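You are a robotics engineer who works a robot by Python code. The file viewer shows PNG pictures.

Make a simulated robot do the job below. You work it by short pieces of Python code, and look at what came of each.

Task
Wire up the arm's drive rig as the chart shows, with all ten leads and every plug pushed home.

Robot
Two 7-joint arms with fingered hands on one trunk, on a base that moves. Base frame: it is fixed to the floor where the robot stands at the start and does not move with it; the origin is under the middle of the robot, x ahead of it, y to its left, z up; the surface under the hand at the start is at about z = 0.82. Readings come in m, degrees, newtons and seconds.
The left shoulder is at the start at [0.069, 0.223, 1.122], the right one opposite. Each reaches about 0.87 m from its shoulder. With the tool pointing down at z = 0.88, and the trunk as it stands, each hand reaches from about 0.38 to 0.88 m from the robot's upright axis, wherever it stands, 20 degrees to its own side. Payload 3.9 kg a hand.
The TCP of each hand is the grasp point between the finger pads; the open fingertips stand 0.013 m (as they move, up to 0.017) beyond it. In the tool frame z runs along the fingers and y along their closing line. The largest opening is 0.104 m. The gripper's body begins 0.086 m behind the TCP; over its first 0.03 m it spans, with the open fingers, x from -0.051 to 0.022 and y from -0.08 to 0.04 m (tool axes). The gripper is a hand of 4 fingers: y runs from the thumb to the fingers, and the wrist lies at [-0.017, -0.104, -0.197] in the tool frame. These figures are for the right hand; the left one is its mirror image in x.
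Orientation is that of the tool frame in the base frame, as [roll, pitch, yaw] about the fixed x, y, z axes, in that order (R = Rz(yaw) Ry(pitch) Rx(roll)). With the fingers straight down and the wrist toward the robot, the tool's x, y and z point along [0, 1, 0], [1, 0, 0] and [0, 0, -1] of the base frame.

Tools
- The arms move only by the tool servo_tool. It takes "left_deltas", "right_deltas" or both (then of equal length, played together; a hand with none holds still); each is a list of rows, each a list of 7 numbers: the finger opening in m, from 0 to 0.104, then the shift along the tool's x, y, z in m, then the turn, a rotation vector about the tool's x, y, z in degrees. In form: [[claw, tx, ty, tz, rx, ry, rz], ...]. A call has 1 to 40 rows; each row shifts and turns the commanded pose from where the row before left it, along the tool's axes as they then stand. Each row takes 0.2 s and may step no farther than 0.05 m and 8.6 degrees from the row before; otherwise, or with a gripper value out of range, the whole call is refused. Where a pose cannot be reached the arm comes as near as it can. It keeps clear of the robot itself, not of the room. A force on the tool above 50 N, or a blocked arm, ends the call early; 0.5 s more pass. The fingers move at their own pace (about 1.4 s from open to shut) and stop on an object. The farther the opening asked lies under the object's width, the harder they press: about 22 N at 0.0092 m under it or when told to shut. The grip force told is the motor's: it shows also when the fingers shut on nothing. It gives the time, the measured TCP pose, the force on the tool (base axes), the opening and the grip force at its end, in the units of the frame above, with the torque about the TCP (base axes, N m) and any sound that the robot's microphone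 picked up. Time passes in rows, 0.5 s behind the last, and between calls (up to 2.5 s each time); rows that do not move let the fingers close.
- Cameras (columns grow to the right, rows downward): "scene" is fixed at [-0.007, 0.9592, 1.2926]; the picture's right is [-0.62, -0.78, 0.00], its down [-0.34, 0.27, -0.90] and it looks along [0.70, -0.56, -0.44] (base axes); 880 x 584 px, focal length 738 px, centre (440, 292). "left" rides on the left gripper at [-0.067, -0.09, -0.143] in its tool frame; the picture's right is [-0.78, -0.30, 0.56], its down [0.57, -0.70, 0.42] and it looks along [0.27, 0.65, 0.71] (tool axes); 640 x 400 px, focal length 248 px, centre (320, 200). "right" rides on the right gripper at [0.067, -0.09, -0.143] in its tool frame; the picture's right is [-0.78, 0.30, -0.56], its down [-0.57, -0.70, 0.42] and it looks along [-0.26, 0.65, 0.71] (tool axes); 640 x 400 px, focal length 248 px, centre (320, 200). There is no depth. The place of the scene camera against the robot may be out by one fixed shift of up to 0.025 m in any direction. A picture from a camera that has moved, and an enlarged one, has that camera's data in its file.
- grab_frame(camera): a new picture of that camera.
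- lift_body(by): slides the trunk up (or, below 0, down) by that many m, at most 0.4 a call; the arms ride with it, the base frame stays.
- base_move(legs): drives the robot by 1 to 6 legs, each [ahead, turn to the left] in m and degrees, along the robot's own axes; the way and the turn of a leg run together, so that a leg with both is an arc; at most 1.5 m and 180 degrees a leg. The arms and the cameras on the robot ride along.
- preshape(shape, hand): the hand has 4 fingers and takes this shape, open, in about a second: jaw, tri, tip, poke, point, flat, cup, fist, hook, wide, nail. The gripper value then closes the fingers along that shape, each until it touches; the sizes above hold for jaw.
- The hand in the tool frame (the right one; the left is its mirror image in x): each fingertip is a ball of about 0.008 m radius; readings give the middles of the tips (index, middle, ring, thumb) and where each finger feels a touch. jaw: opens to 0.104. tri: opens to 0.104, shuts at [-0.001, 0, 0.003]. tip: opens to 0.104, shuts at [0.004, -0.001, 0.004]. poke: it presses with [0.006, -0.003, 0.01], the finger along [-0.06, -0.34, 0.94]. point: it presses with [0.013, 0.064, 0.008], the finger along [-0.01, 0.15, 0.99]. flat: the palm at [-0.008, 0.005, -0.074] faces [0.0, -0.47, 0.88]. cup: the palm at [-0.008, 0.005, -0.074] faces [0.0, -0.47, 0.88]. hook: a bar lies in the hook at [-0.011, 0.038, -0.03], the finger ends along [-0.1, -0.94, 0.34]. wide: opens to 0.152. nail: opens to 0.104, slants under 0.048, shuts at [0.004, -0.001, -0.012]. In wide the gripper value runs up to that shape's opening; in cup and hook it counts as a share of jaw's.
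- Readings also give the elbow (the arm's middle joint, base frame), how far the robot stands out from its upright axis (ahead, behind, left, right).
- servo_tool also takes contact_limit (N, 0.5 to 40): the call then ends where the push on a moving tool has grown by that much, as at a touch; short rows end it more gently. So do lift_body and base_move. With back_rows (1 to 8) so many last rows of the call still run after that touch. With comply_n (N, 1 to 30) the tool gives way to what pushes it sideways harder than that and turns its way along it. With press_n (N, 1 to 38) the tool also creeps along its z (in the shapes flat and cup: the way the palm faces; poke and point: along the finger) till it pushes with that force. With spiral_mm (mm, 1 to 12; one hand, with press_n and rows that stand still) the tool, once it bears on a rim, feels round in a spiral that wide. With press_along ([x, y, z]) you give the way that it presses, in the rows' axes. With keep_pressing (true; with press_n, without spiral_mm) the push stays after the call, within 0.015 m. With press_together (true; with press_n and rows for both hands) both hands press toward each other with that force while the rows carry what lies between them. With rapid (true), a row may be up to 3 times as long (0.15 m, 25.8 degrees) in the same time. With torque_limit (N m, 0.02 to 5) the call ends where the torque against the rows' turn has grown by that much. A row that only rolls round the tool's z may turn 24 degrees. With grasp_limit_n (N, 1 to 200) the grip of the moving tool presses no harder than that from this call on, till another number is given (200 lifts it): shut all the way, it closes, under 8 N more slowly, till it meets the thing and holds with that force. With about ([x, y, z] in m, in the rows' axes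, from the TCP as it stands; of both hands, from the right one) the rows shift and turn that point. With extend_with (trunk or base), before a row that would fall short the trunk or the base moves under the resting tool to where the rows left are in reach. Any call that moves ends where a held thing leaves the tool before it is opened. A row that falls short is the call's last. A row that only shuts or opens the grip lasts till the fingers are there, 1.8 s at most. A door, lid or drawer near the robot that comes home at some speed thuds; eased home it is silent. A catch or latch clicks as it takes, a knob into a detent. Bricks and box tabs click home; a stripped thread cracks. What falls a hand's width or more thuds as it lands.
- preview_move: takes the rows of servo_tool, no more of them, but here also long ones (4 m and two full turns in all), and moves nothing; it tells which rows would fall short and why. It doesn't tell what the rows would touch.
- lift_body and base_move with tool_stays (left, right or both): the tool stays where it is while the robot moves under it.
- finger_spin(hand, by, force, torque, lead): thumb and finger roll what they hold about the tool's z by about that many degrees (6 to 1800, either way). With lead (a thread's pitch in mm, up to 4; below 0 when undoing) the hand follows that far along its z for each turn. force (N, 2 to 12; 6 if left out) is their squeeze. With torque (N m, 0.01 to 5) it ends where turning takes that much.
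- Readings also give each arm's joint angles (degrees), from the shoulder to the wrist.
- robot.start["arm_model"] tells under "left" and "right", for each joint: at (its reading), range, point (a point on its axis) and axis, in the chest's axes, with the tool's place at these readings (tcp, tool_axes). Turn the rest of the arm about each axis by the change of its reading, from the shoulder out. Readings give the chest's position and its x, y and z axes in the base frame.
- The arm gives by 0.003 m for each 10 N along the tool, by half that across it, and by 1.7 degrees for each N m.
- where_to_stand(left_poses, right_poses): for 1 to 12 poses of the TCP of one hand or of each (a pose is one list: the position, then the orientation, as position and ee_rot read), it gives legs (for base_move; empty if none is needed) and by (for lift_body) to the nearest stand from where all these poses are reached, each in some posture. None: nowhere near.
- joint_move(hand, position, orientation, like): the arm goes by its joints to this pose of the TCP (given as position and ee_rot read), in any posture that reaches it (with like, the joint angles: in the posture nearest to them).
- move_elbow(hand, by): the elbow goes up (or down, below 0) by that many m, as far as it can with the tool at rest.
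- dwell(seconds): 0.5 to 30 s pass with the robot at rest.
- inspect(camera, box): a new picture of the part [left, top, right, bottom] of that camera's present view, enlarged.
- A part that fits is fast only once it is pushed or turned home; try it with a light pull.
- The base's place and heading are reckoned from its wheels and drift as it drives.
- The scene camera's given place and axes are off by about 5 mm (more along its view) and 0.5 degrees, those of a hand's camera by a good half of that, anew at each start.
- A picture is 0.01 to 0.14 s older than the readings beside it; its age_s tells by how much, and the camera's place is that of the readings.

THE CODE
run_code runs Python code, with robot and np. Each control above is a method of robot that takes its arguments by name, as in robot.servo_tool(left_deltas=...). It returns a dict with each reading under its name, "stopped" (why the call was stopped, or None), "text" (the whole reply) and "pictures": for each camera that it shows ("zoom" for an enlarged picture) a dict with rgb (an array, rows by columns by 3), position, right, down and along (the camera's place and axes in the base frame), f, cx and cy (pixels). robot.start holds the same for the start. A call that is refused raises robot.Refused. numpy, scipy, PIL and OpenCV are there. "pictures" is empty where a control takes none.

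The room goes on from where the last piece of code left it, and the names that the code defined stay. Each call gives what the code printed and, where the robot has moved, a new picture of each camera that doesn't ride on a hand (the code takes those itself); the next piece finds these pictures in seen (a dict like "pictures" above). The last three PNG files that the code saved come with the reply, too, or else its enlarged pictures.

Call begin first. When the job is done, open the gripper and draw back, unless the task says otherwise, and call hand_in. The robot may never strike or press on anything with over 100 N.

Request:
begin()

```text
The code runs in /workdir/runs/start0.
t: 0.0
left_position: [0.4209, 0.4679, 1.1455]
left_ee_rot: [179.9, 0.0, 90.0]
left_ft_force: [0.5, -0.7, -1.2]
left_torque: [0.05, 0.0, -0.01]
left_grip_width: 0.1037
left_grasp_force: 0.1
left_shape: jaw
left_fingertips: [[-0.0121, 0.0586, 0.0032], [0.011, 0.0604, 0.0041], [0.0345, 0.0596, 0.0002], [-0.0004, -0.0596, 0.0]]
left_joint angles: [-2.6, 77.4, 48.7, 119.5, 86.0, -102.0, 19.7]
left_elbow: [0.0852, 0.5102, 1.0797]
right_position: [0.6244, 0.0111, 1.1196]
right_ee_rot: [179.9, 0.0, 90.0]
right_ft_force: [-0.2, 0.1, -0.5]
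right_torque: [0.04, 0.02, 0.01]
right_grip_width: 0.1033
right_grasp_force: 0.1
right_shape: jaw
right_fingertips: [[0.0124, 0.0597, 0.0027], [-0.0111, 0.0594, 0.0042], [-0.0356, 0.0591, -0.0004], [0.0002, -0.0599, 0.0003]]
right_joint angles: [92.3, 38.5, -50.2, 74.9, -118.4, 93.0, -130.6]
right_elbow: [0.3675, -0.2868, 1.1946]
trunk travel left (down, up): [-0.575, 0.365]
robot x, y, heading: [0.0015, 0.0009, -0.1]
stands out: [0.703, 0.235, 0.577, 0.366]
chest position: [0.0, -0.0002, 1.1217]
chest axes: [[1.0, 0.0, -0.0002], [0.0, 1.0, -0.0002], [0.0002, 0.0002, 1.0]]
at 0 s; pictures: scene
```

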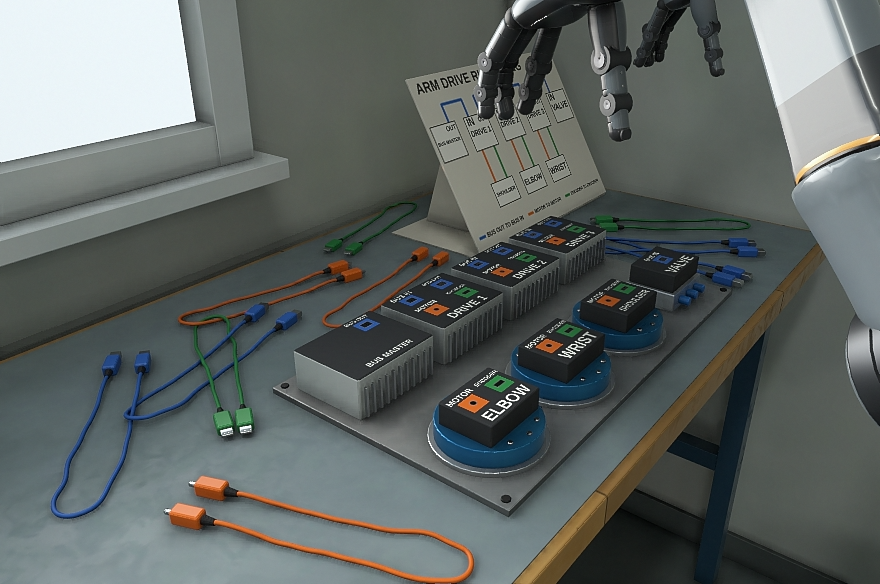

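```python
from PIL import Image
import time, json
print(robot.start.keys())
print(robot.start['text'][:500])
print(robot.start['arm_model'])
def save(p,name):
    Image.fromarray(np.asarray(p['rgb']).astype(np.uint8)).save(name)
r=robot.inspect(camera='scene',box=[390,40,630,260]); save(r['pictures']['zoom'],'a.png')
print({k:v for k,v in r['pictures']['zoom'].items() if k!='rgb'}, r['pictures']['zoom']['rgb'].shape)
r=robot.grab_frame(camera='left'); save(r['pictures']['left'],'b.png');print(r['text'])
r=robot.grab_frame(camera='right'); save(r['pictures']['right'],'c.png');print(r['text'])
```

```text
dict_keys(['stopped', 'text', 't', 'left_position', 'left_ee_rot', 'left_ft_force', 'left_torque', 'left_grip_width', 'left_grasp_force', 'left_shape', 'left_fingertips', 'left_joint angles', 'left_elbow', 'right_position', 'right_ee_rot', 'right_ft_force', 'right_torque', 'right_grip_width', 'right_grasp_force', 'right_shape', 'right_fingertips', 'right_joint angles', 'right_elbow', 'trunk travel left (down, up)', 'robot x, y, heading', 'stands out', 'chest position', 'chest axes', 'pictures', 'arm_model'])
t: 0.0
left_position: [0.4209, 0.4679, 1.1455]
left_ee_rot: [179.9, 0.0, 90.0]
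left_ft_force: [0.5, -0.7, -1.2]
left_torque: [0.05, 0.0, -0.01]
left_grip_width: 0.1037
left_grasp_force: 0.1
left_shape: jaw
left_fingertips: [[-0.0121, 0.0586, 0.0032], [0.011, 0.0604, 0.0041], [0.0345, 0.0596, 0.0002], [-0.0004, -0.0596, 0.0]]
left_joint angles: [-2.6, 77.4, 48.7, 119.5, 86.0, -102.0, 19.7]
left_elbow: [0.0852, 0.5102, 1.0797]
right_position: [0.6244, 0.0111, 1.1196]
right_ee_rot: [179.9, 0.0, 90.
{'left': {'at': [-2.62, 77.35, 48.71, 119.5, 86.01, -101.98, 19.67], 'range': [[-66.0, 170.0], [-23.0, 147.0], [-147.0, 147.0], [2.0, 144.0], [-164.0, 164.0], [-115.0, 115.0], [-172.0, 172.0]], 'point': [[0.0698, 0.1534, 0.0001], [0.0689, 0.2229, 0.0001], [0.0669, 0.3075, -0.0188], [0.0828, 0.5102, -0.042], [0.159, 0.5021, 0.0412], [0.317, 0.4837, 0.2205], [0.3501, 0.4837, 0.1766]], 'axis': [[0.0001, -0.9553, -0.2957], [0.999, 0.0135, -0.0435], [0.0227, -0.9756, 0.2183], [0.7245, -0.1344, -0.6761], [-0.6108, 0.3294, -0.72], [-0.2683, -0.9416, -0.2032], [-0.6019, -0.0009, 0.7986]], 'slides': [False, False, False, False, False, False, False], 'tcp': [0.4215, 0.4671, 0.024], 'tool_axes': [[-0.0005, 1.0, 0.0007], [1.0, 0.0005, 0.0001], [0.0001, 0.0007, -1.0]]}, 'right': {'at': [92.27, 38.53, -50.23, 74.89, -118.44, 92.97, -130.63], 'range': [[-66.0, 170.0], [-23.0, 147.0], [-147.0, 147.0], [2.0, 144.0], [-164.0, 164.0], [-115.0, 115.0], [-172.0, 172.0]], 'point': [[0.0698, -0.1537, 0.0001], [0.0903, -0.2169, 0.0205], [0.1711, -0.2461, 0.0328], [0.367, -0.2882, 0.074], [0.445, -0.2221, 0.1221], [0.5208, -0.0063, 0.1944], [0.5539, -0.0063, 0.1504]], 'axis': [[-0.0001, -0.9554, 0.2954], [0.0397, -0.2951, -0.9546], [0.9306, -0.3369, 0.1429], [-0.2632, -0.3451, 0.9009], [0.4881, 0.7579, 0.4329], [-0.6064, 0.6512, -0.4563], [0.6017, 0.0005, -0.7987]], 'slides': [False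, False, False, False, False, False, False], 'tcp': [0.6252, 0.0106, -0.0022], 'tool_axes': [[-0.0003, 1.0, 0.0004], [1.0, 0.0003, -0.0002], [-0.0002, 0.0004, -1.0]]}}
{'position': array([-0.007 ,  0.9592,  1.2926]), 'right': array([-0.6221, -0.7829,  0.    ]), 'down': array([-0.3446,  0.2738, -0.898 ]), 'along': array([ 0.703 , -0.5586, -0.4401]), 'f': 1960.4, 'cx': 254.2, 'cy': 668.9, 'age_s': 0.029} (584, 880, 3)
taken
taken
at 0 s; pictures: a.png, b.png, c.png
```

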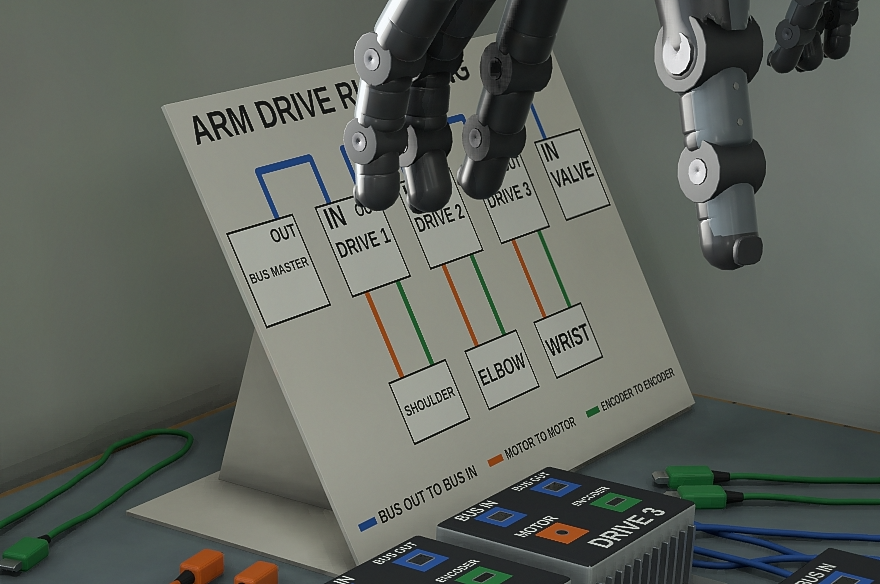

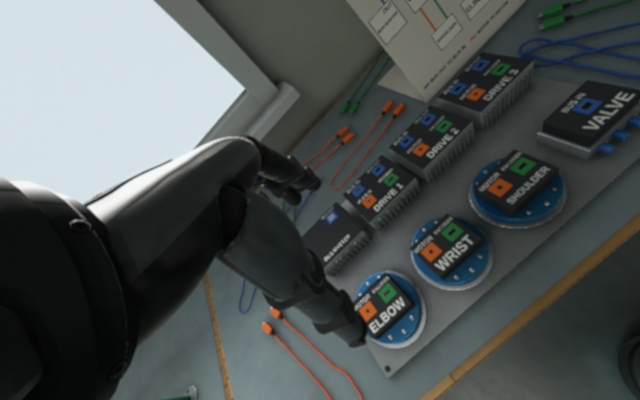

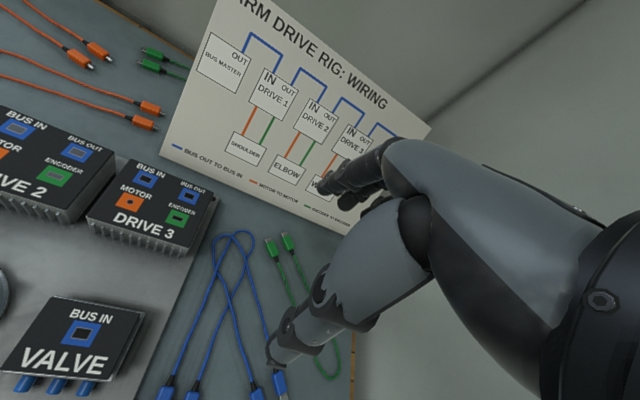

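```python
def zoom(cam,box,name):
    r=robot.inspect(camera=cam,box=box); p=r['pictures']['zoom']; save(p,name); return p
z1=zoom('scene',[140,440,290,540],'a.png')
z2=zoom('scene',[80,290,320,450],'b.png')
z3=zoom('scene',[330,240,560,430],'c.png')
```

```text
at 0 s; pictures: a.png, b.png, c.png
```

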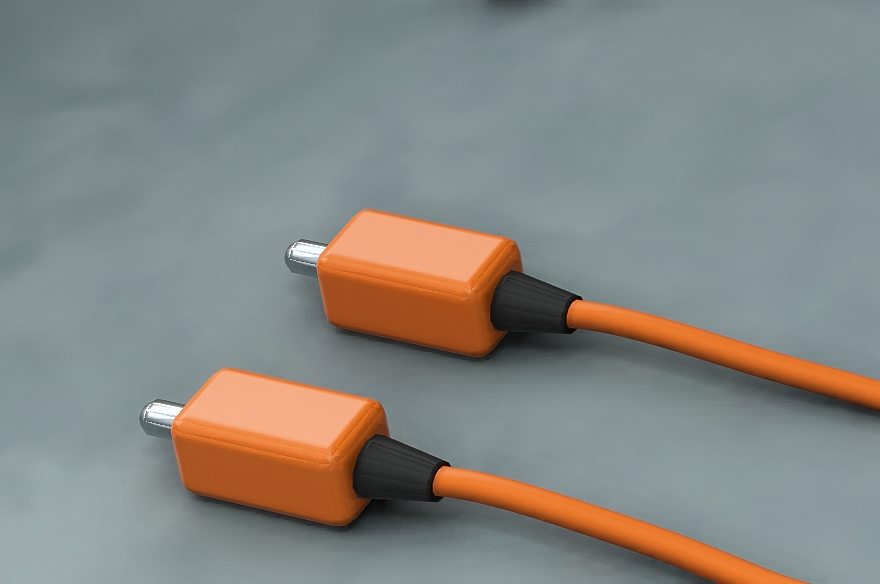

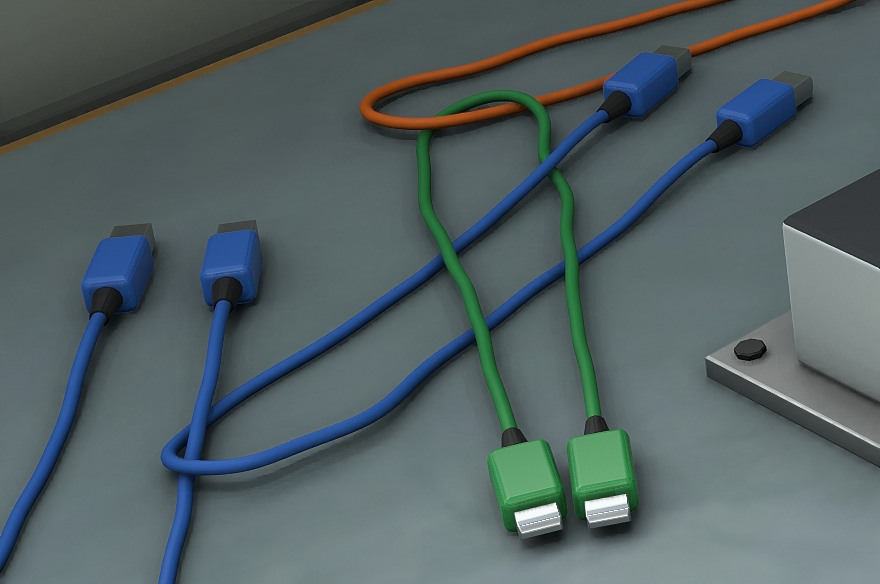

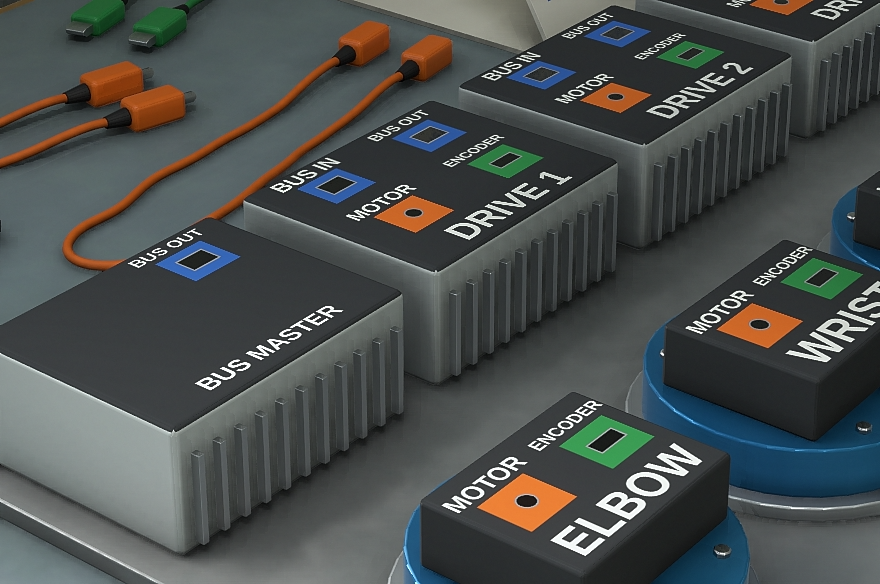

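```python
z4=zoom('scene',[570,190,790,320],'a.png')
z5=zoom('scene',[290,190,470,320],'b.png')
z6=zoom('scene',[420,340,570,440],'c.png')
```

```text
at 0 s; pictures: a.png, b.png, c.png
```

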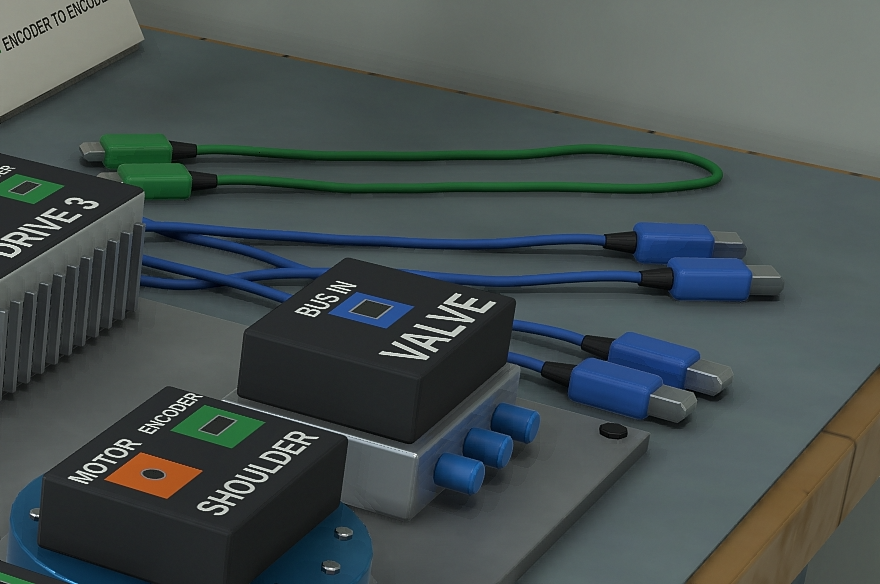

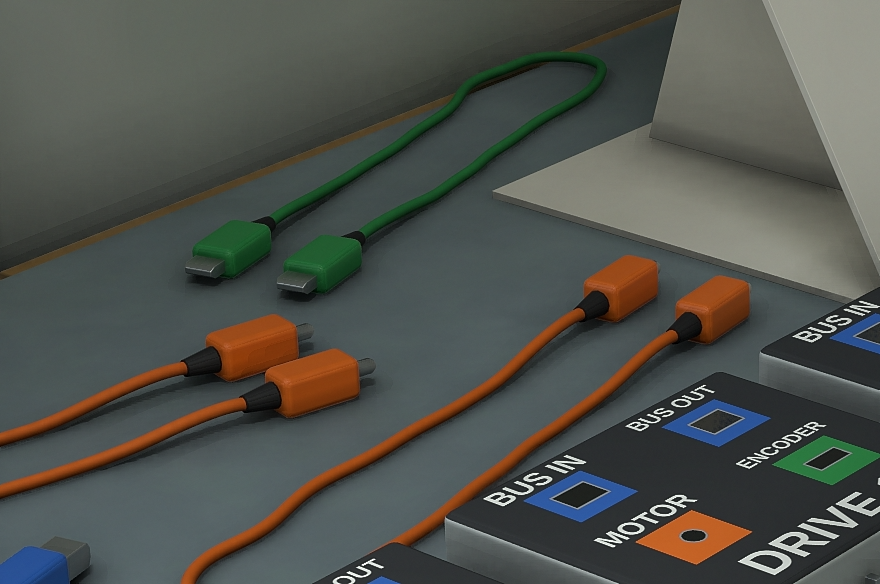

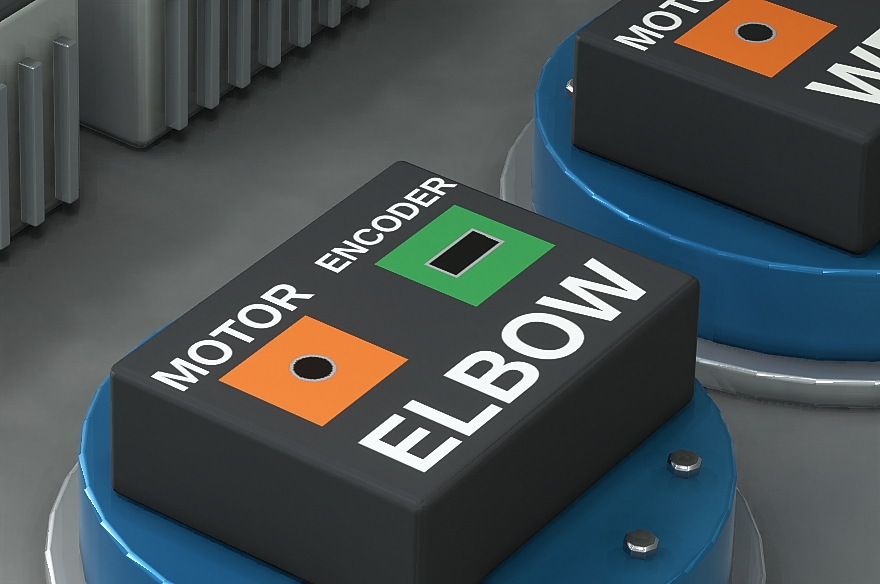

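```python
import cv2
from scipy.spatial.transform import Rotation as Rot
from scipy.optimize import least_squares
np.set_printoptions(precision=4,suppress=True,linewidth=150)
def ray(p,u,v):
    d=np.array(p['along'])+np.array(p['right'])*(u-p['cx'])/p['f']+np.array(p['down'])*(v-p['cy'])/p['f']
    return np.array(p['position'],float),d/np.linalg.norm(d)
def onz(p,u,v,z):
    o,d=ray(p,u,v); return o+d*(z-o[2])/d[2]
def proj(p,X):
    X=np.asarray(X,float)-np.array(p['position']); w=X@np.array(p['along'])
    return np.stack([p['cx']+p['f']*(X@np.array(p['right']))/w,p['cy']+p['f']*(X@np.array(p['down']))/w],-1)
def tri(obs):
    A=np.zeros((3,3));b=np.zeros(3)
    for p,u,v in obs:
        o,d=ray(p,u,v);M=np.eye(3)-np.outer(d,d);A+=M;b+=M@o
    X=np.linalg.solve(A,b)
    return X,[float(np.linalg.norm(np.cross(X-ray(p,u,v)[0],ray(p,u,v)[1]))) for p,u,v in obs]
S0=robot.start['pictures']['scene']
for n,(u,v) in dict(o1a=(210,488),o1b=(186,516),o1loop=(470,565),b1a=(112,364),b1b=(143,362),b1loop=(62,516),b2a=(256,313),b2b=(287,320),b2loop=(125,413),g1a=(223,423),g1b=(244,420),g1loop=(215,316),o2a=(339,267),o2b=(353,274),o2loop=(180,320),o3a=(421,254),o3b=(440,258),o3loop=(324,322),g2a=(333,245),g2b=(353,248),g2loop=(412,205),g3a=(603,220),g3b=(607,227),g3loop=(748,226),b3a=(739,242),b3b=(748,252),b4a=(734,272),b4b=(724,278),edge1=(515,583),edge2=(820,243),back1=(0,362),back2=(430,192),chartL=(477,253),chartR=(606,190),pl1=(273,389),pl2=(509,514),pl3=(733,290)).items():
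    print(n,onz(S0,u,v,0.826))
pl=robot.grab_frame(camera='left')['pictures']['left'];pr=robot.grab_frame(camera='right')['pictures']['right']
for n,a,b,c in [('valve',(663,259),(588,106),(80,335)),('d3mot',(553,240),(478,94),(129,201)),('d2enc',(524,258),(438,127),(55,176))]:
    print(n,tri([(pl,*b),(pr,*c)]),tri([(S0,*a),(pl,*b),(pr,*c)]))
```

```text
o1a [0.5468 0.7927 0.826 ]
o1b [0.5251 0.8241 0.826 ]
o1loop [0.3256 0.6636 0.826 ]
b1a [0.8293 0.7963 0.826 ]
b1b [0.8108 0.7657 0.826 ]
b1loop [0.5935 0.9102 0.826 ]
b2a [0.843  0.6027 0.826 ]
b2b [0.7988 0.5793 0.826 ]
b2loop [0.7176 0.8163 0.826 ]
g1a [0.635  0.7412 0.826 ]
g1b [0.6261 0.7216 0.826 ]
g1loop [0.8693 0.6498 0.826 ]
o2a [0.9038 0.4344 0.826 ]
o2b [0.8685 0.4314 0.826 ]
o2loop [0.8875 0.691  0.826 ]
o3a [0.8657 0.3047 0.826 ]
o3b [0.8342 0.2908 0.826 ]
o3loop [0.7632 0.5436 0.826 ]
g2a [0.9861 0.3956 0.826 ]
g2b [0.9547 0.3766 0.826 ]
g2loop [1.0638 0.176  0.826 ]
g3a [ 0.7862 -0.0441  0.826 ]
g3b [ 0.7589 -0.0226  0.826 ]
g3loop [ 0.6081 -0.2202  0.826 ]
b3a [ 0.5767 -0.1407  0.826 ]
b3b [ 0.5439 -0.1135  0.826 ]
b4a [ 0.5145 -0.0258  0.826 ]
b4b [0.5117 0.0054 0.826 ]
edge1 [0.2892 0.6476 0.826 ]
edge2 [ 0.4906 -0.242   0.826 ]
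back1 [0.9178 0.9004 0.826 ]
back2 [1.1036 0.1021 0.826 ]
chartL [0.8129 0.2317 0.826 ]
chartR [ 0.8946 -0.1811  0.826 ]
pl1 [0.6606 0.6702 0.826 ]
pl2 [0.3487 0.5981 0.826 ]
pl3 [0.4803 0.0317 0.826 ]
valve (array([0.5331, 0.1244, 0.8876]), [0.003505736809603112, 0.00350573680960306]) (array([0.5357, 0.1251, 0.8825]), [0.0049541772828976495, 0.0029879318107653434, 0.005930513549759216])
d3mot (array([0.6718, 0.1869, 0.8881]), [0.00048347006346190983, 0.00048347006346185193]) (array([0.6795, 0.1893, 0.8799]), [0.008218360316666323, 0.006204635283148622, 0.004786232791011362])
d2enc (array([0.6608, 0.269 , 0.8828]), [0.007081881481973116, 0.0070818814819730526]) (array([0.6642, 0.2707, 0.8785]), [0.0033236512334866744, 0.006315977336285173, 0.008572291870930174])
at 0 s; pictures: none, as the robot has not moved
```

```python
ST={'last':robot.start}
def upd(r):
    if 'left_position' in r: ST['last']=r
    return r
def pose(h,r=None):
    r=r or ST['last']
    return np.array(r[h+'_position'],float),Rot.from_euler('xyz',r[h+'_ee_rot'],degrees=True).as_matrix()
def eul(R): return Rot.from_matrix(R).as_euler('xyz',degrees=True)
CL={'left':0.104,'right':0.104}
def mkrows(p0,R0,way,claw,step=0.03,astep=7):
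    rows=[]
    for p1,R1 in way:
        p1=np.array(p1,float)
        rv=Rot.from_matrix(R0.T@R1).as_rotvec(degrees=True)
        n=int(max(1,np.ceil(np.linalg.norm(p1-p0)/step),np.ceil(np.linalg.norm(rv)/astep)))
        dR=Rot.from_rotvec(rv/n,degrees=True).as_matrix(); R=R0
        for i in range(n):
            rows.append([float(claw)]+[float(x) for x in R.T@((p1-p0)/n)]+[float(x) for x in rv/n]); R=R@dR
        p0,R0=p1,R1
    return rows
def brief(h,r):
    print(h,'p',np.array(r[h+'_position']),'rot',r[h+'_ee_rot'],'F',r[h+'_ft_force'],'w',r[h+'_grip_width'],'g',r[h+'_grasp_force'],'stop',r['stopped'], extra(r))
KN=set(robot.start.keys())
def extra(r): return {k:v for k,v in r.items() if k not in KN}
def servo(h,rows,quiet=False,**kw):
    for i in range(0,len(rows),40):
        r=upd(robot.servo_tool(**{h+'_deltas':rows[i:i+40]},**kw))
        if r['stopped']: break
    CL[h]=rows[-1][0]
    if not quiet: brief(h,r)
    return r
def goto(h,p=None,R=None,claw=None,step=0.03,astep=7,quiet=False,via=[],**kw):
    p0,R0=pose(h)
    p=p0 if p is None else p; R=R0 if R is None else R
    return servo(h,mkrows(p0,R0,list(via)+[(p,R)],CL[h] if claw is None else claw,step,astep),quiet,**kw)
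def grip(h,w,n=1,**kw): return servo(h,[[w,0,0,0,0,0,0]]*n,**kw)
def Rz(a): return Rot.from_euler('z',a,degrees=True).as_matrix()
def Ry(a): return Rot.from_euler('y',a,degrees=True).as_matrix()
def Rx(a): return Rot.from_euler('x',a,degrees=True).as_matrix()
RD=np.array([[0,1,0],[1,0,0],[0,0,-1.]]).T
r=goto('left',[0.45,0.55,1.05],RD)
print(r['text'])
r=upd(robot.preshape(shape='tip',hand='left')); print(r['text'])
def zoomat(cam,X,size,name=None,p=None):
    p=p or (S0 if cam=='scene' else robot.grab_frame(camera=cam)['pictures'][cam])
    u,v=proj(p,X); H,W=p['rgb'].shape[:2]
    w=size/2;hh=w*H/W
    u=min(max(u,w),W-w);v=min(max(v,hh),H-hh)
    q=robot.inspect(camera=cam,box=[int(round(u-w)),int(round(v-hh)),int(round(u+w)),int(round(v+hh))])['pictures']['zoom']
    if name: save(q,name)
    return q
zoomat('scene',[0.45,0.55,1.1],450,'a.png')
r=grip('left',0.02);print(r['text'])
zoomat('scene',[0.45,0.55,1.1],450,'b.png')
save(robot.grab_frame(camera='left')['pictures']['left'],'c.png')
```

```text
left p [0.451  0.5508 1.0496] rot [179.9, 0.0, 90.0] F [0.1, 0.1, -0.5] w 0.1037 g 0.1 stop None {"left joints allow a turn about the tool's z of": [80.0, -100.0]}
t: 1.6
left_position: [0.451, 0.5508, 1.0496]
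left_ee_rot: [179.9, 0.0, 90.0]
left_ft_force: [0.1, 0.1, -0.5]
left_torque: [0.0, 0.03, 0.03]
left_grip_width: 0.1037
left_grasp_force: 0.1
left_shape: jaw
left_fingertips: [[-0.0121, 0.0586, 0.0032], [0.011, 0.0604, 0.0041], [0.0345, 0.0596, 0.0002], [-0.0004, -0.0596, 0.0]]
left_joint angles: [-7.2, 69.5, 41.7, 110.0, 76.2, -91.1, 4.2]
left_elbow: [0.0666, 0.5002, 1.0413]
right_position: [0.6243, 0.0108, 1.1196]
right_ee_rot: [179.9, 0.0, 90.0]
right_ft_force: [-0.3, 0.1, 0.2]
right_torque: [-0.01, -0.01, 0.03]
right_grip_width: 0.1033
right_grasp_force: 0.2
right_shape: jaw
right_fingertips: [[0.0124, 0.0597, 0.0027], [-0.0111, 0.0594, 0.0042], [-0.0356, 0.0591, -0.0004], [0.0002, -0.0599, 0.0003]]
right_joint angles: [92.3, 38.5, -50.2, 74.9, -118.4, 93.0, -130.6]
right_elbow: [0.3675, -0.2868, 1.1946]
left joints allow a turn about the tool's z of: [80.0, -100.0]
trunk travel left (down, up): [-0.575, 0.365]
robot x, y, heading: [0.0015, 0.0009, -0.1]
stands out: [0.703, 0.235, 0.602, 0.366]
chest position: [-0.0001, -0.0006, 1.1217]
chest axes: [[1.0, 0.0, -0.0001], [0.0, 1.0, 0.0002], [0.0001, -0.0002, 1.0]]
t: 2.5
left_position: [0.4512, 0.5511, 1.0492]
left_ee_rot: [179.9, 0.0, 90.0]
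left_ft_force: [-0.7, -0.2, 0.2]
left_torque: [-0.01, 0.0, -0.02]
left_grip_width: 0.0983
left_grasp_force: 0.0
left_shape: tip
left_fingertips: [[-0.0116, 0.0577, 0.0029], [0.0108, -0.0032, -0.0445], [0.0296, -0.0066, -0.051], [-0.0004, -0.0596, 0.0]]
left_joint angles: [-7.3, 69.5, 41.6, 110.0, 76.2, -91.1, 4.3]
left_elbow: [0.0666, 0.5002, 1.0413]
right_position: [0.6244, 0.0112, 1.1195]
right_ee_rot: [179.9, 0.0, 90.0]
right_ft_force: [0.2, 0.0, 1.1]
right_torque: [0.0, 0.01, 0.0]
right_grip_width: 0.1033
right_grasp_force: 0.0
right_shape: jaw
right_fingertips: [[0.0124, 0.0597, 0.0027], [-0.0111, 0.0594, 0.0042], [-0.0356, 0.0591, -0.0004], [0.0002, -0.0599, 0.0003]]
right_joint angles: [92.3, 38.5, -50.2, 74.9, -118.4, 93.0, -130.6]
right_elbow: [0.3675, -0.2868, 1.1946]
trunk travel left (down, up): [-0.575, 0.365]
robot x, y, heading: [0.0015, 0.0009, -0.1]
stands out: [0.703, 0.235, 0.603, 0.366]
chest position: [0.0, -0.0002, 1.1217]
chest axes: [[1.0, 0.0, -0.0001], [0.0, 1.0, -0.0002], [0.0001, 0.0002, 1.0]]
left p [0.4512 0.5511 1.0493] rot [179.9, 0.0, 90.0] F [0.5, -0.1, 0.4] w 0.0186 g 0.0 stop None {'left_mean force': [-0.12, 0.0, 0.06], 'right_mean force': [-0.05, 0.02, 0.09], "left joints allow a turn about the tool's z of": [80.0, -100.0]}
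t: 4.8
left_position: [0.4512, 0.5511, 1.0493]
left_ee_rot: [179.9, 0.0, 90.0]
left_ft_force: [0.5, -0.1, 0.4]
left_mean force: [-0.12, 0.0, 0.06]
left_torque: [0.03, -0.01, 0.02]
left_grip_width: 0.0186
left_grasp_force: 0.0
left_shape: tip
left_fingertips: [[-0.0086, 0.0155, 0.0033], [0.0108, -0.0033, -0.0457], [0.0299, -0.0064, -0.0537], [0.0004, -0.0169, 0.0028]]
left_joint angles: [-7.2, 69.5, 41.6, 110.0, 76.2, -91.1, 4.2]
left_elbow: [0.0666, 0.5002, 1.0413]
right_position: [0.6244, 0.0112, 1.1195]
right_ee_rot: [179.9, 0.0, 90.0]
right_ft_force: [0.1, -0.1, 0.6]
right_mean force: [-0.05, 0.02, 0.09]
right_torque: [0.03, 0.01, -0.02]
right_grip_width: 0.1033
right_grasp_force: 0.0
right_shape: jaw
right_fingertips: [[0.0124, 0.0597, 0.0027], [-0.0111, 0.0594, 0.0042], [-0.0356, 0.0591, -0.0004], [0.0002, -0.0599, 0.0003]]
right_joint angles: [92.3, 38.5, -50.2, 74.9, -118.4, 93.0, -130.6]
right_elbow: [0.3675, -0.2868, 1.1946]
left joints allow a turn about the tool's z of: [80.0, -100.0]
trunk travel left (down, up): [-0.575, 0.365]
robot x, y, heading: [0.0015, 0.0009, -0.1]
stands out: [0.703, 0.235, 0.603, 0.366]
chest position: [0.0, -0.0002, 1.1217]
chest axes: [[1.0, 0.0, -0.0002], [0.0, 1.0, -0.0002], [0.0002, 0.0002, 1.0]]
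at 5 s; pictures: scene, a.png, b.png, c.png
```

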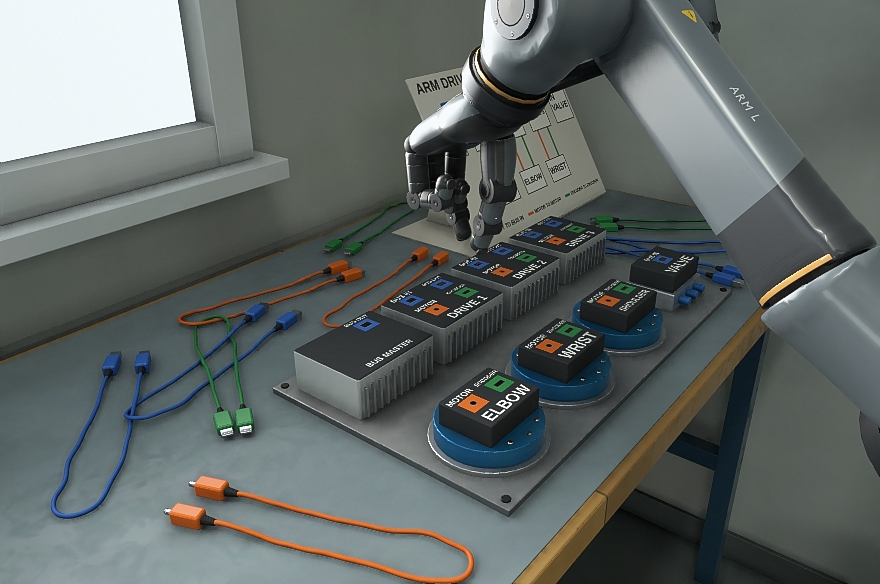

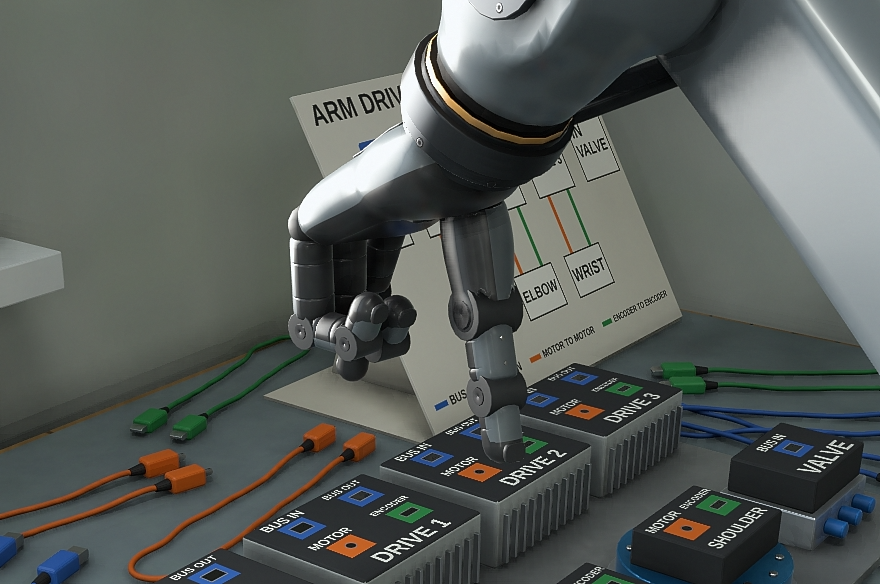

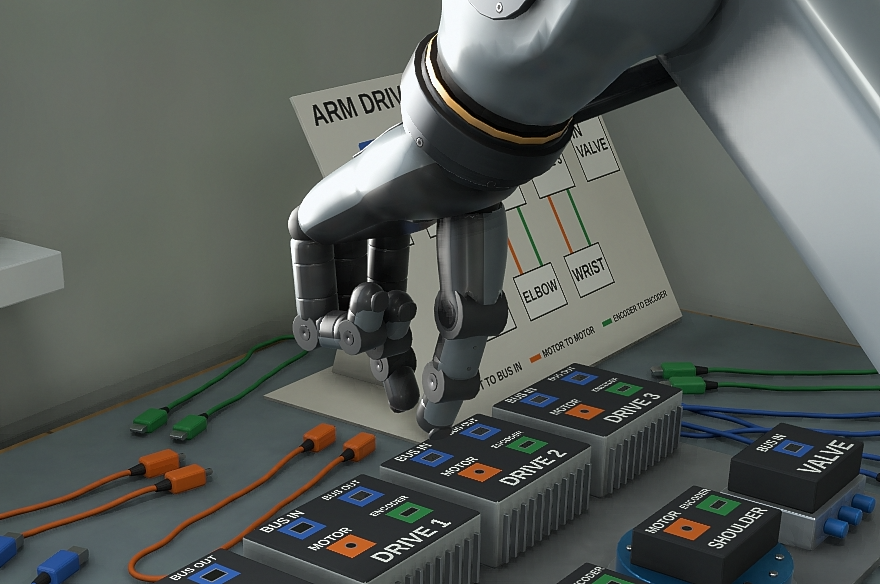

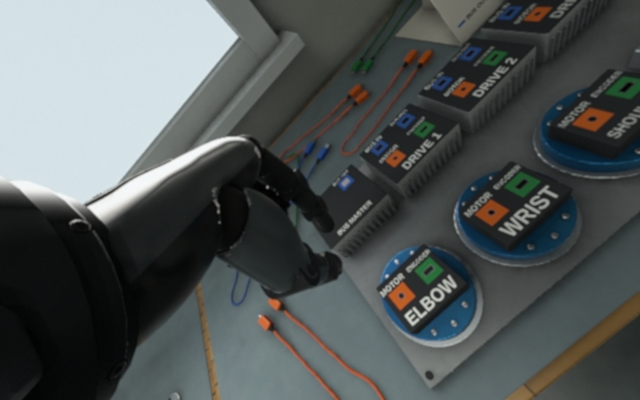

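```python
zoomat('scene',[0.45,0.55,1.06],150,'a.png')
r=upd(robot.preshape(shape='tip',hand='right'))
r=grip('right',0.018); print(r['right_fingertips'])
zoomat('right',pose('right')[0],150,'b.png')
zoomat('left',pose('left')[0],150,'c.png')
```

```text
right p [0.6244 0.0112 1.1195] rot [179.9, 0.0, 90.0] F [0.1, 0.2, 0.2] w 0.0193 g 0.1 stop None {'left_mean force': [0.1, 0.16, 0.12], 'right_mean force': [0.05, -0.02, 0.13], "right joints allow a turn about the tool's z of": [80.0, -30.0]}
[[0.0082, 0.0149, 0.0041], [-0.0101, -0.0036, -0.0463], [-0.0304, -0.0071, -0.0544], [0.0004, -0.0178, 0.0032]]
at 8 s; pictures: scene, a.png, b.png, c.png
```

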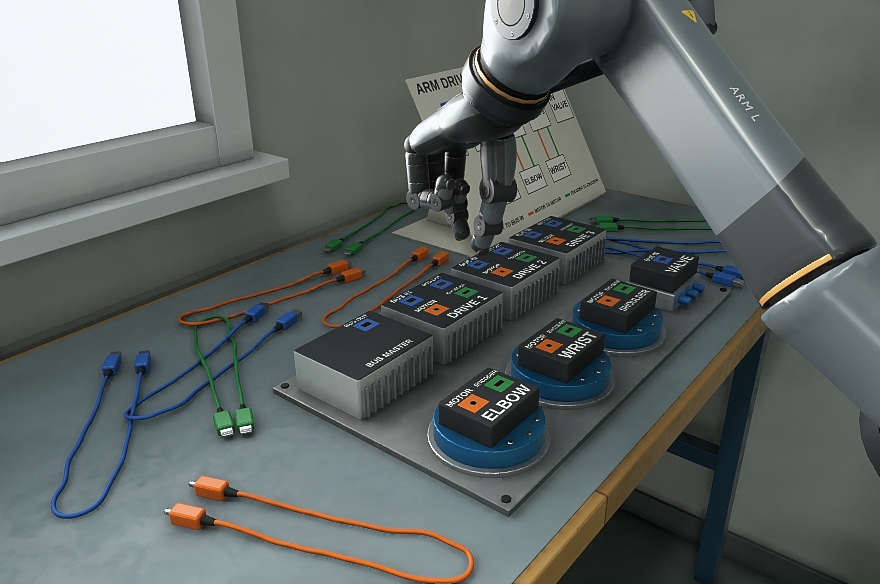

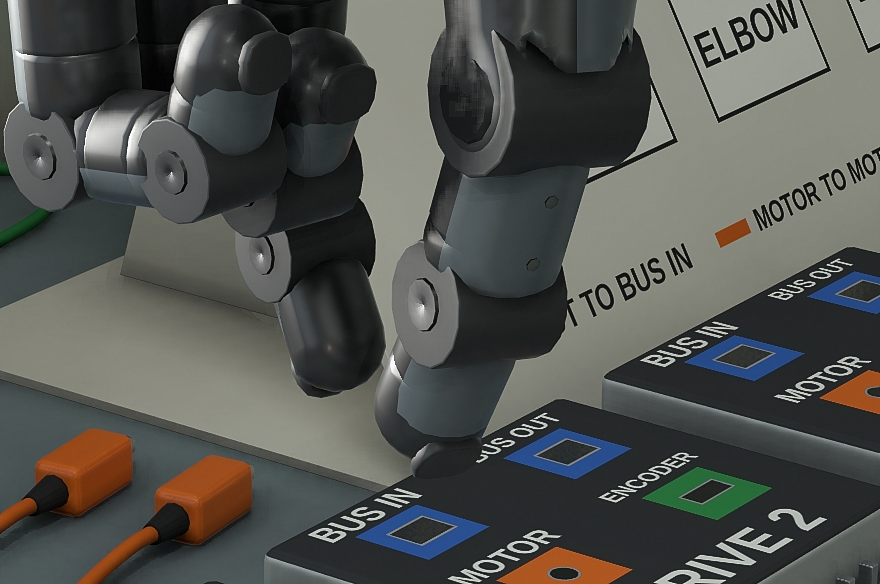

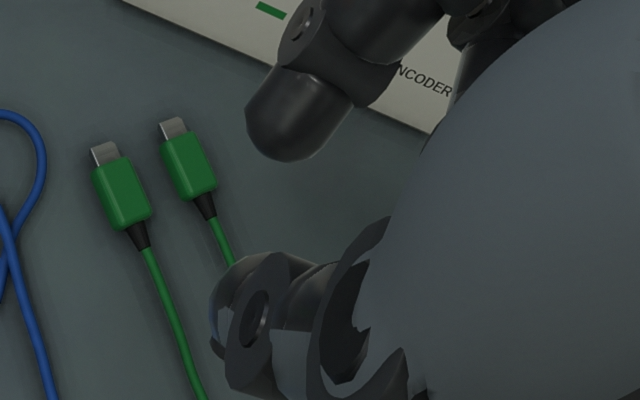

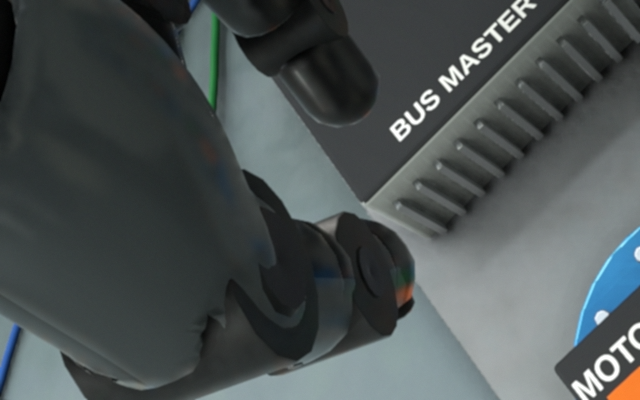

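```python
AM=robot.start['arm_model']
def rotax(a,th):
    K=np.array([[0,-a[2],a[1]],[a[2],0,-a[0]],[-a[1],a[0],0]]); return np.eye(3)+np.sin(th)*K+(1-np.cos(th))*K@K
ARM={h:dict(at=np.array(AM[h]['at']),rng=np.array(AM[h]['range']),pt=np.array(AM[h]['point']),ax=np.array(AM[h]['axis'])/np.linalg.norm(AM[h]['axis'],axis=1)[:,None],tcp=np.array(AM[h]['tcp']),R=Rot.from_matrix(np.array(AM[h]['tool_axes']).T).as_matrix()) for h in ('left','right')}
def fk(h,q,full=False):
    A=ARM[h];R=np.eye(3);t=np.zeros(3);pts=[];axs=[]
    for i in range(7):
        pts.append(R@A['pt'][i]+t);axs.append(R@A['ax'][i])
        Ri=rotax(A['ax'][i],np.radians(q[i]-A['at'][i]));ti=A['pt'][i]-Ri@A['pt'][i]
        t=R@ti+t;R=R@Ri
    p=R@A['tcp']+t
    if full: return p,R@A['R'],np.array(pts),np.array(axs)
    return p,R@A['R']
def chest(r=None):
    r=r or ST['last']; return np.array(r['chest position']),np.array(r['chest axes']).T
p,R=fk('left',ST['last']['left_joint angles']);c,C=chest();print(C@p+c,eul(C@R))
def mosaic(cam,k=3,box=None):
    base=robot.grab_frame(camera=cam)['pictures'][cam]
    H,W=base['rgb'].shape[:2]
    w,hh=W//k,H//k
    box=box or [0,0,W,H]
    nx=int(np.ceil((box[2]-box[0])/w));ny=int(np.ceil((box[3]-box[1])/hh))
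    x0=int(max(0,min(box[0],W-nx*w)));y0=int(max(0,min(box[1],H-ny*hh)))
    out=np.zeros((ny*H,nx*W,3),np.uint8);first=None
    for j in range(ny):
        for i in range(nx):
            q=robot.inspect(camera=cam,box=[x0+i*w,y0+j*hh,x0+(i+1)*w,y0+(j+1)*hh])['pictures']['zoom']
            if first is None: first=q
            if i==1 and j==1 and DBG: print(first['f'],first['cx'],first['cy'],q['f'],q['cx'],q['cy'])
            out[j*H:(j+1)*H,i*W:(i+1)*W]=q['rgb']
    m=dict(first);m['rgb']=out;m['cam']=cam
    return m
DBG=True
goto('left',[0.40,0.75,1.15],RD)
goto('right',[0.50,0.15,1.10],RD)
t=time.time();m=mosaic('right',2);print(time.time()-t);save(m,'a.png')
```

```text
[0.4508 0.5492 1.049 ] [-179.9433   -0.0637   89.9719]
left p [0.3996 0.7487 1.1495] rot [179.9, 0.1, 90.0] F [1.0, -0.2, -0.3] w 0.0198 g 0.1 stop None {"left joints allow a turn about the tool's z of": [0.0, 0.0]}
right p [0.5014 0.1504 1.1005] rot [179.9, 0.0, 90.0] F [0.0, -0.7, -0.3] w 0.0191 g 0.1 stop None {"right joints allow a turn about the tool's z of": [60.0, -60.0]}
495.9 640.0 400.0 495.9 0.0 0.0
6.414520263671875
at 12 s; pictures: scene, a.png
```

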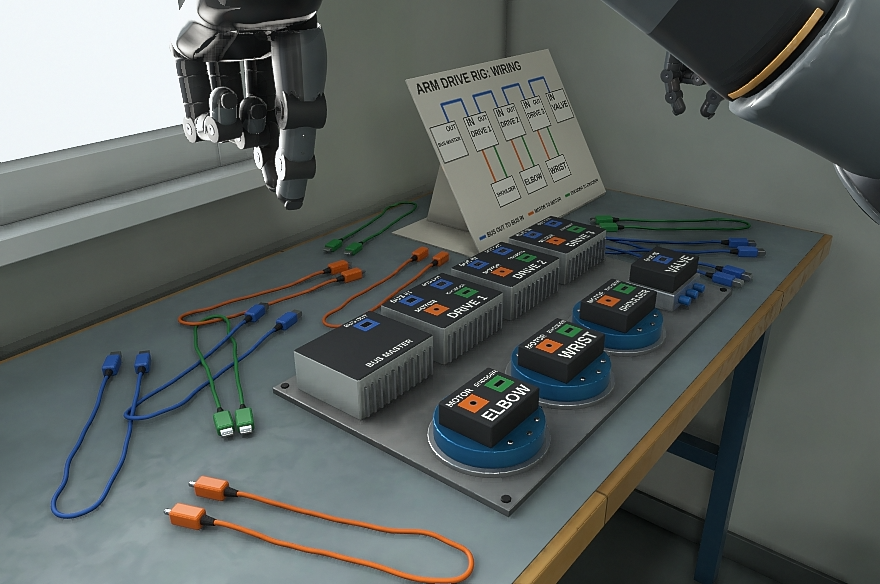

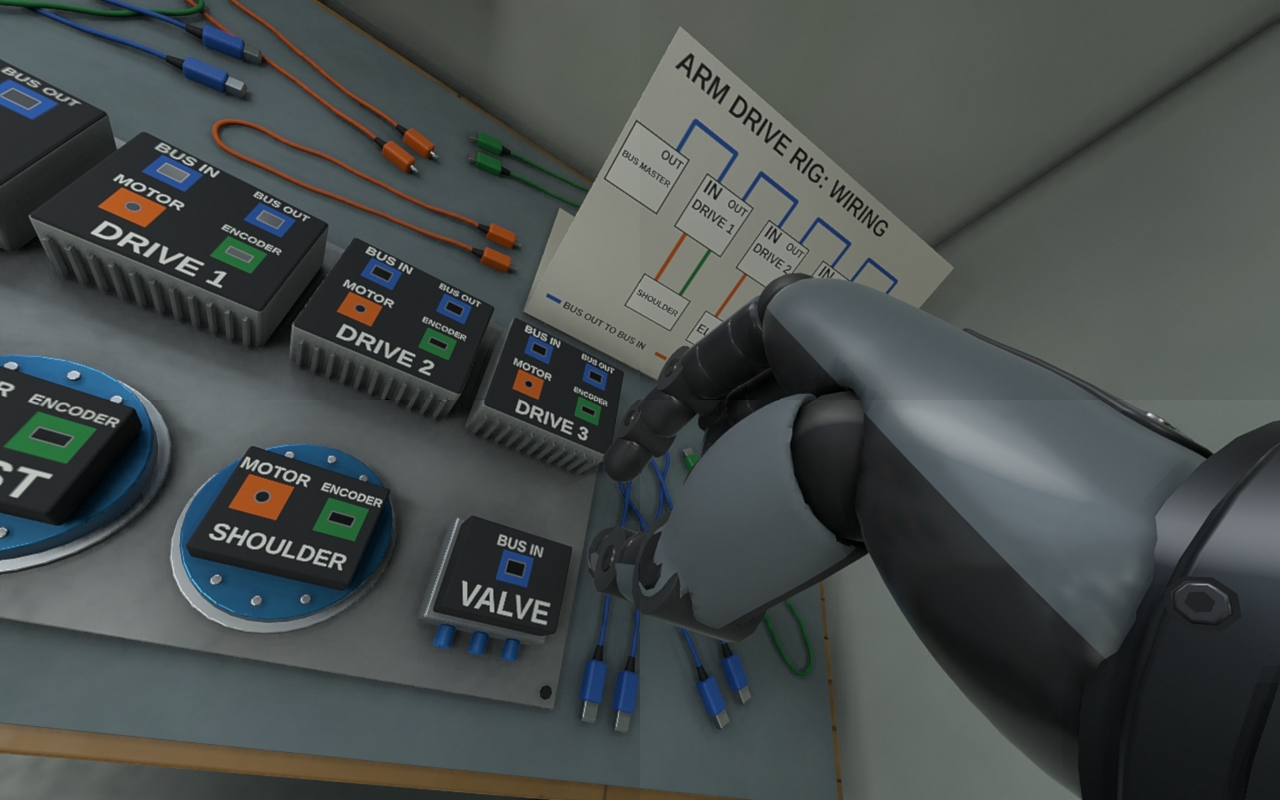

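```python
DBG=False
zoom('right',[280,320,384,385],'a.png')
zoom('right',[150,235,280,316],'b.png')
zoom('scene',[200,400,270,446],'c.png')
```

```text
at 12 s; pictures: a.png, b.png, c.png
```

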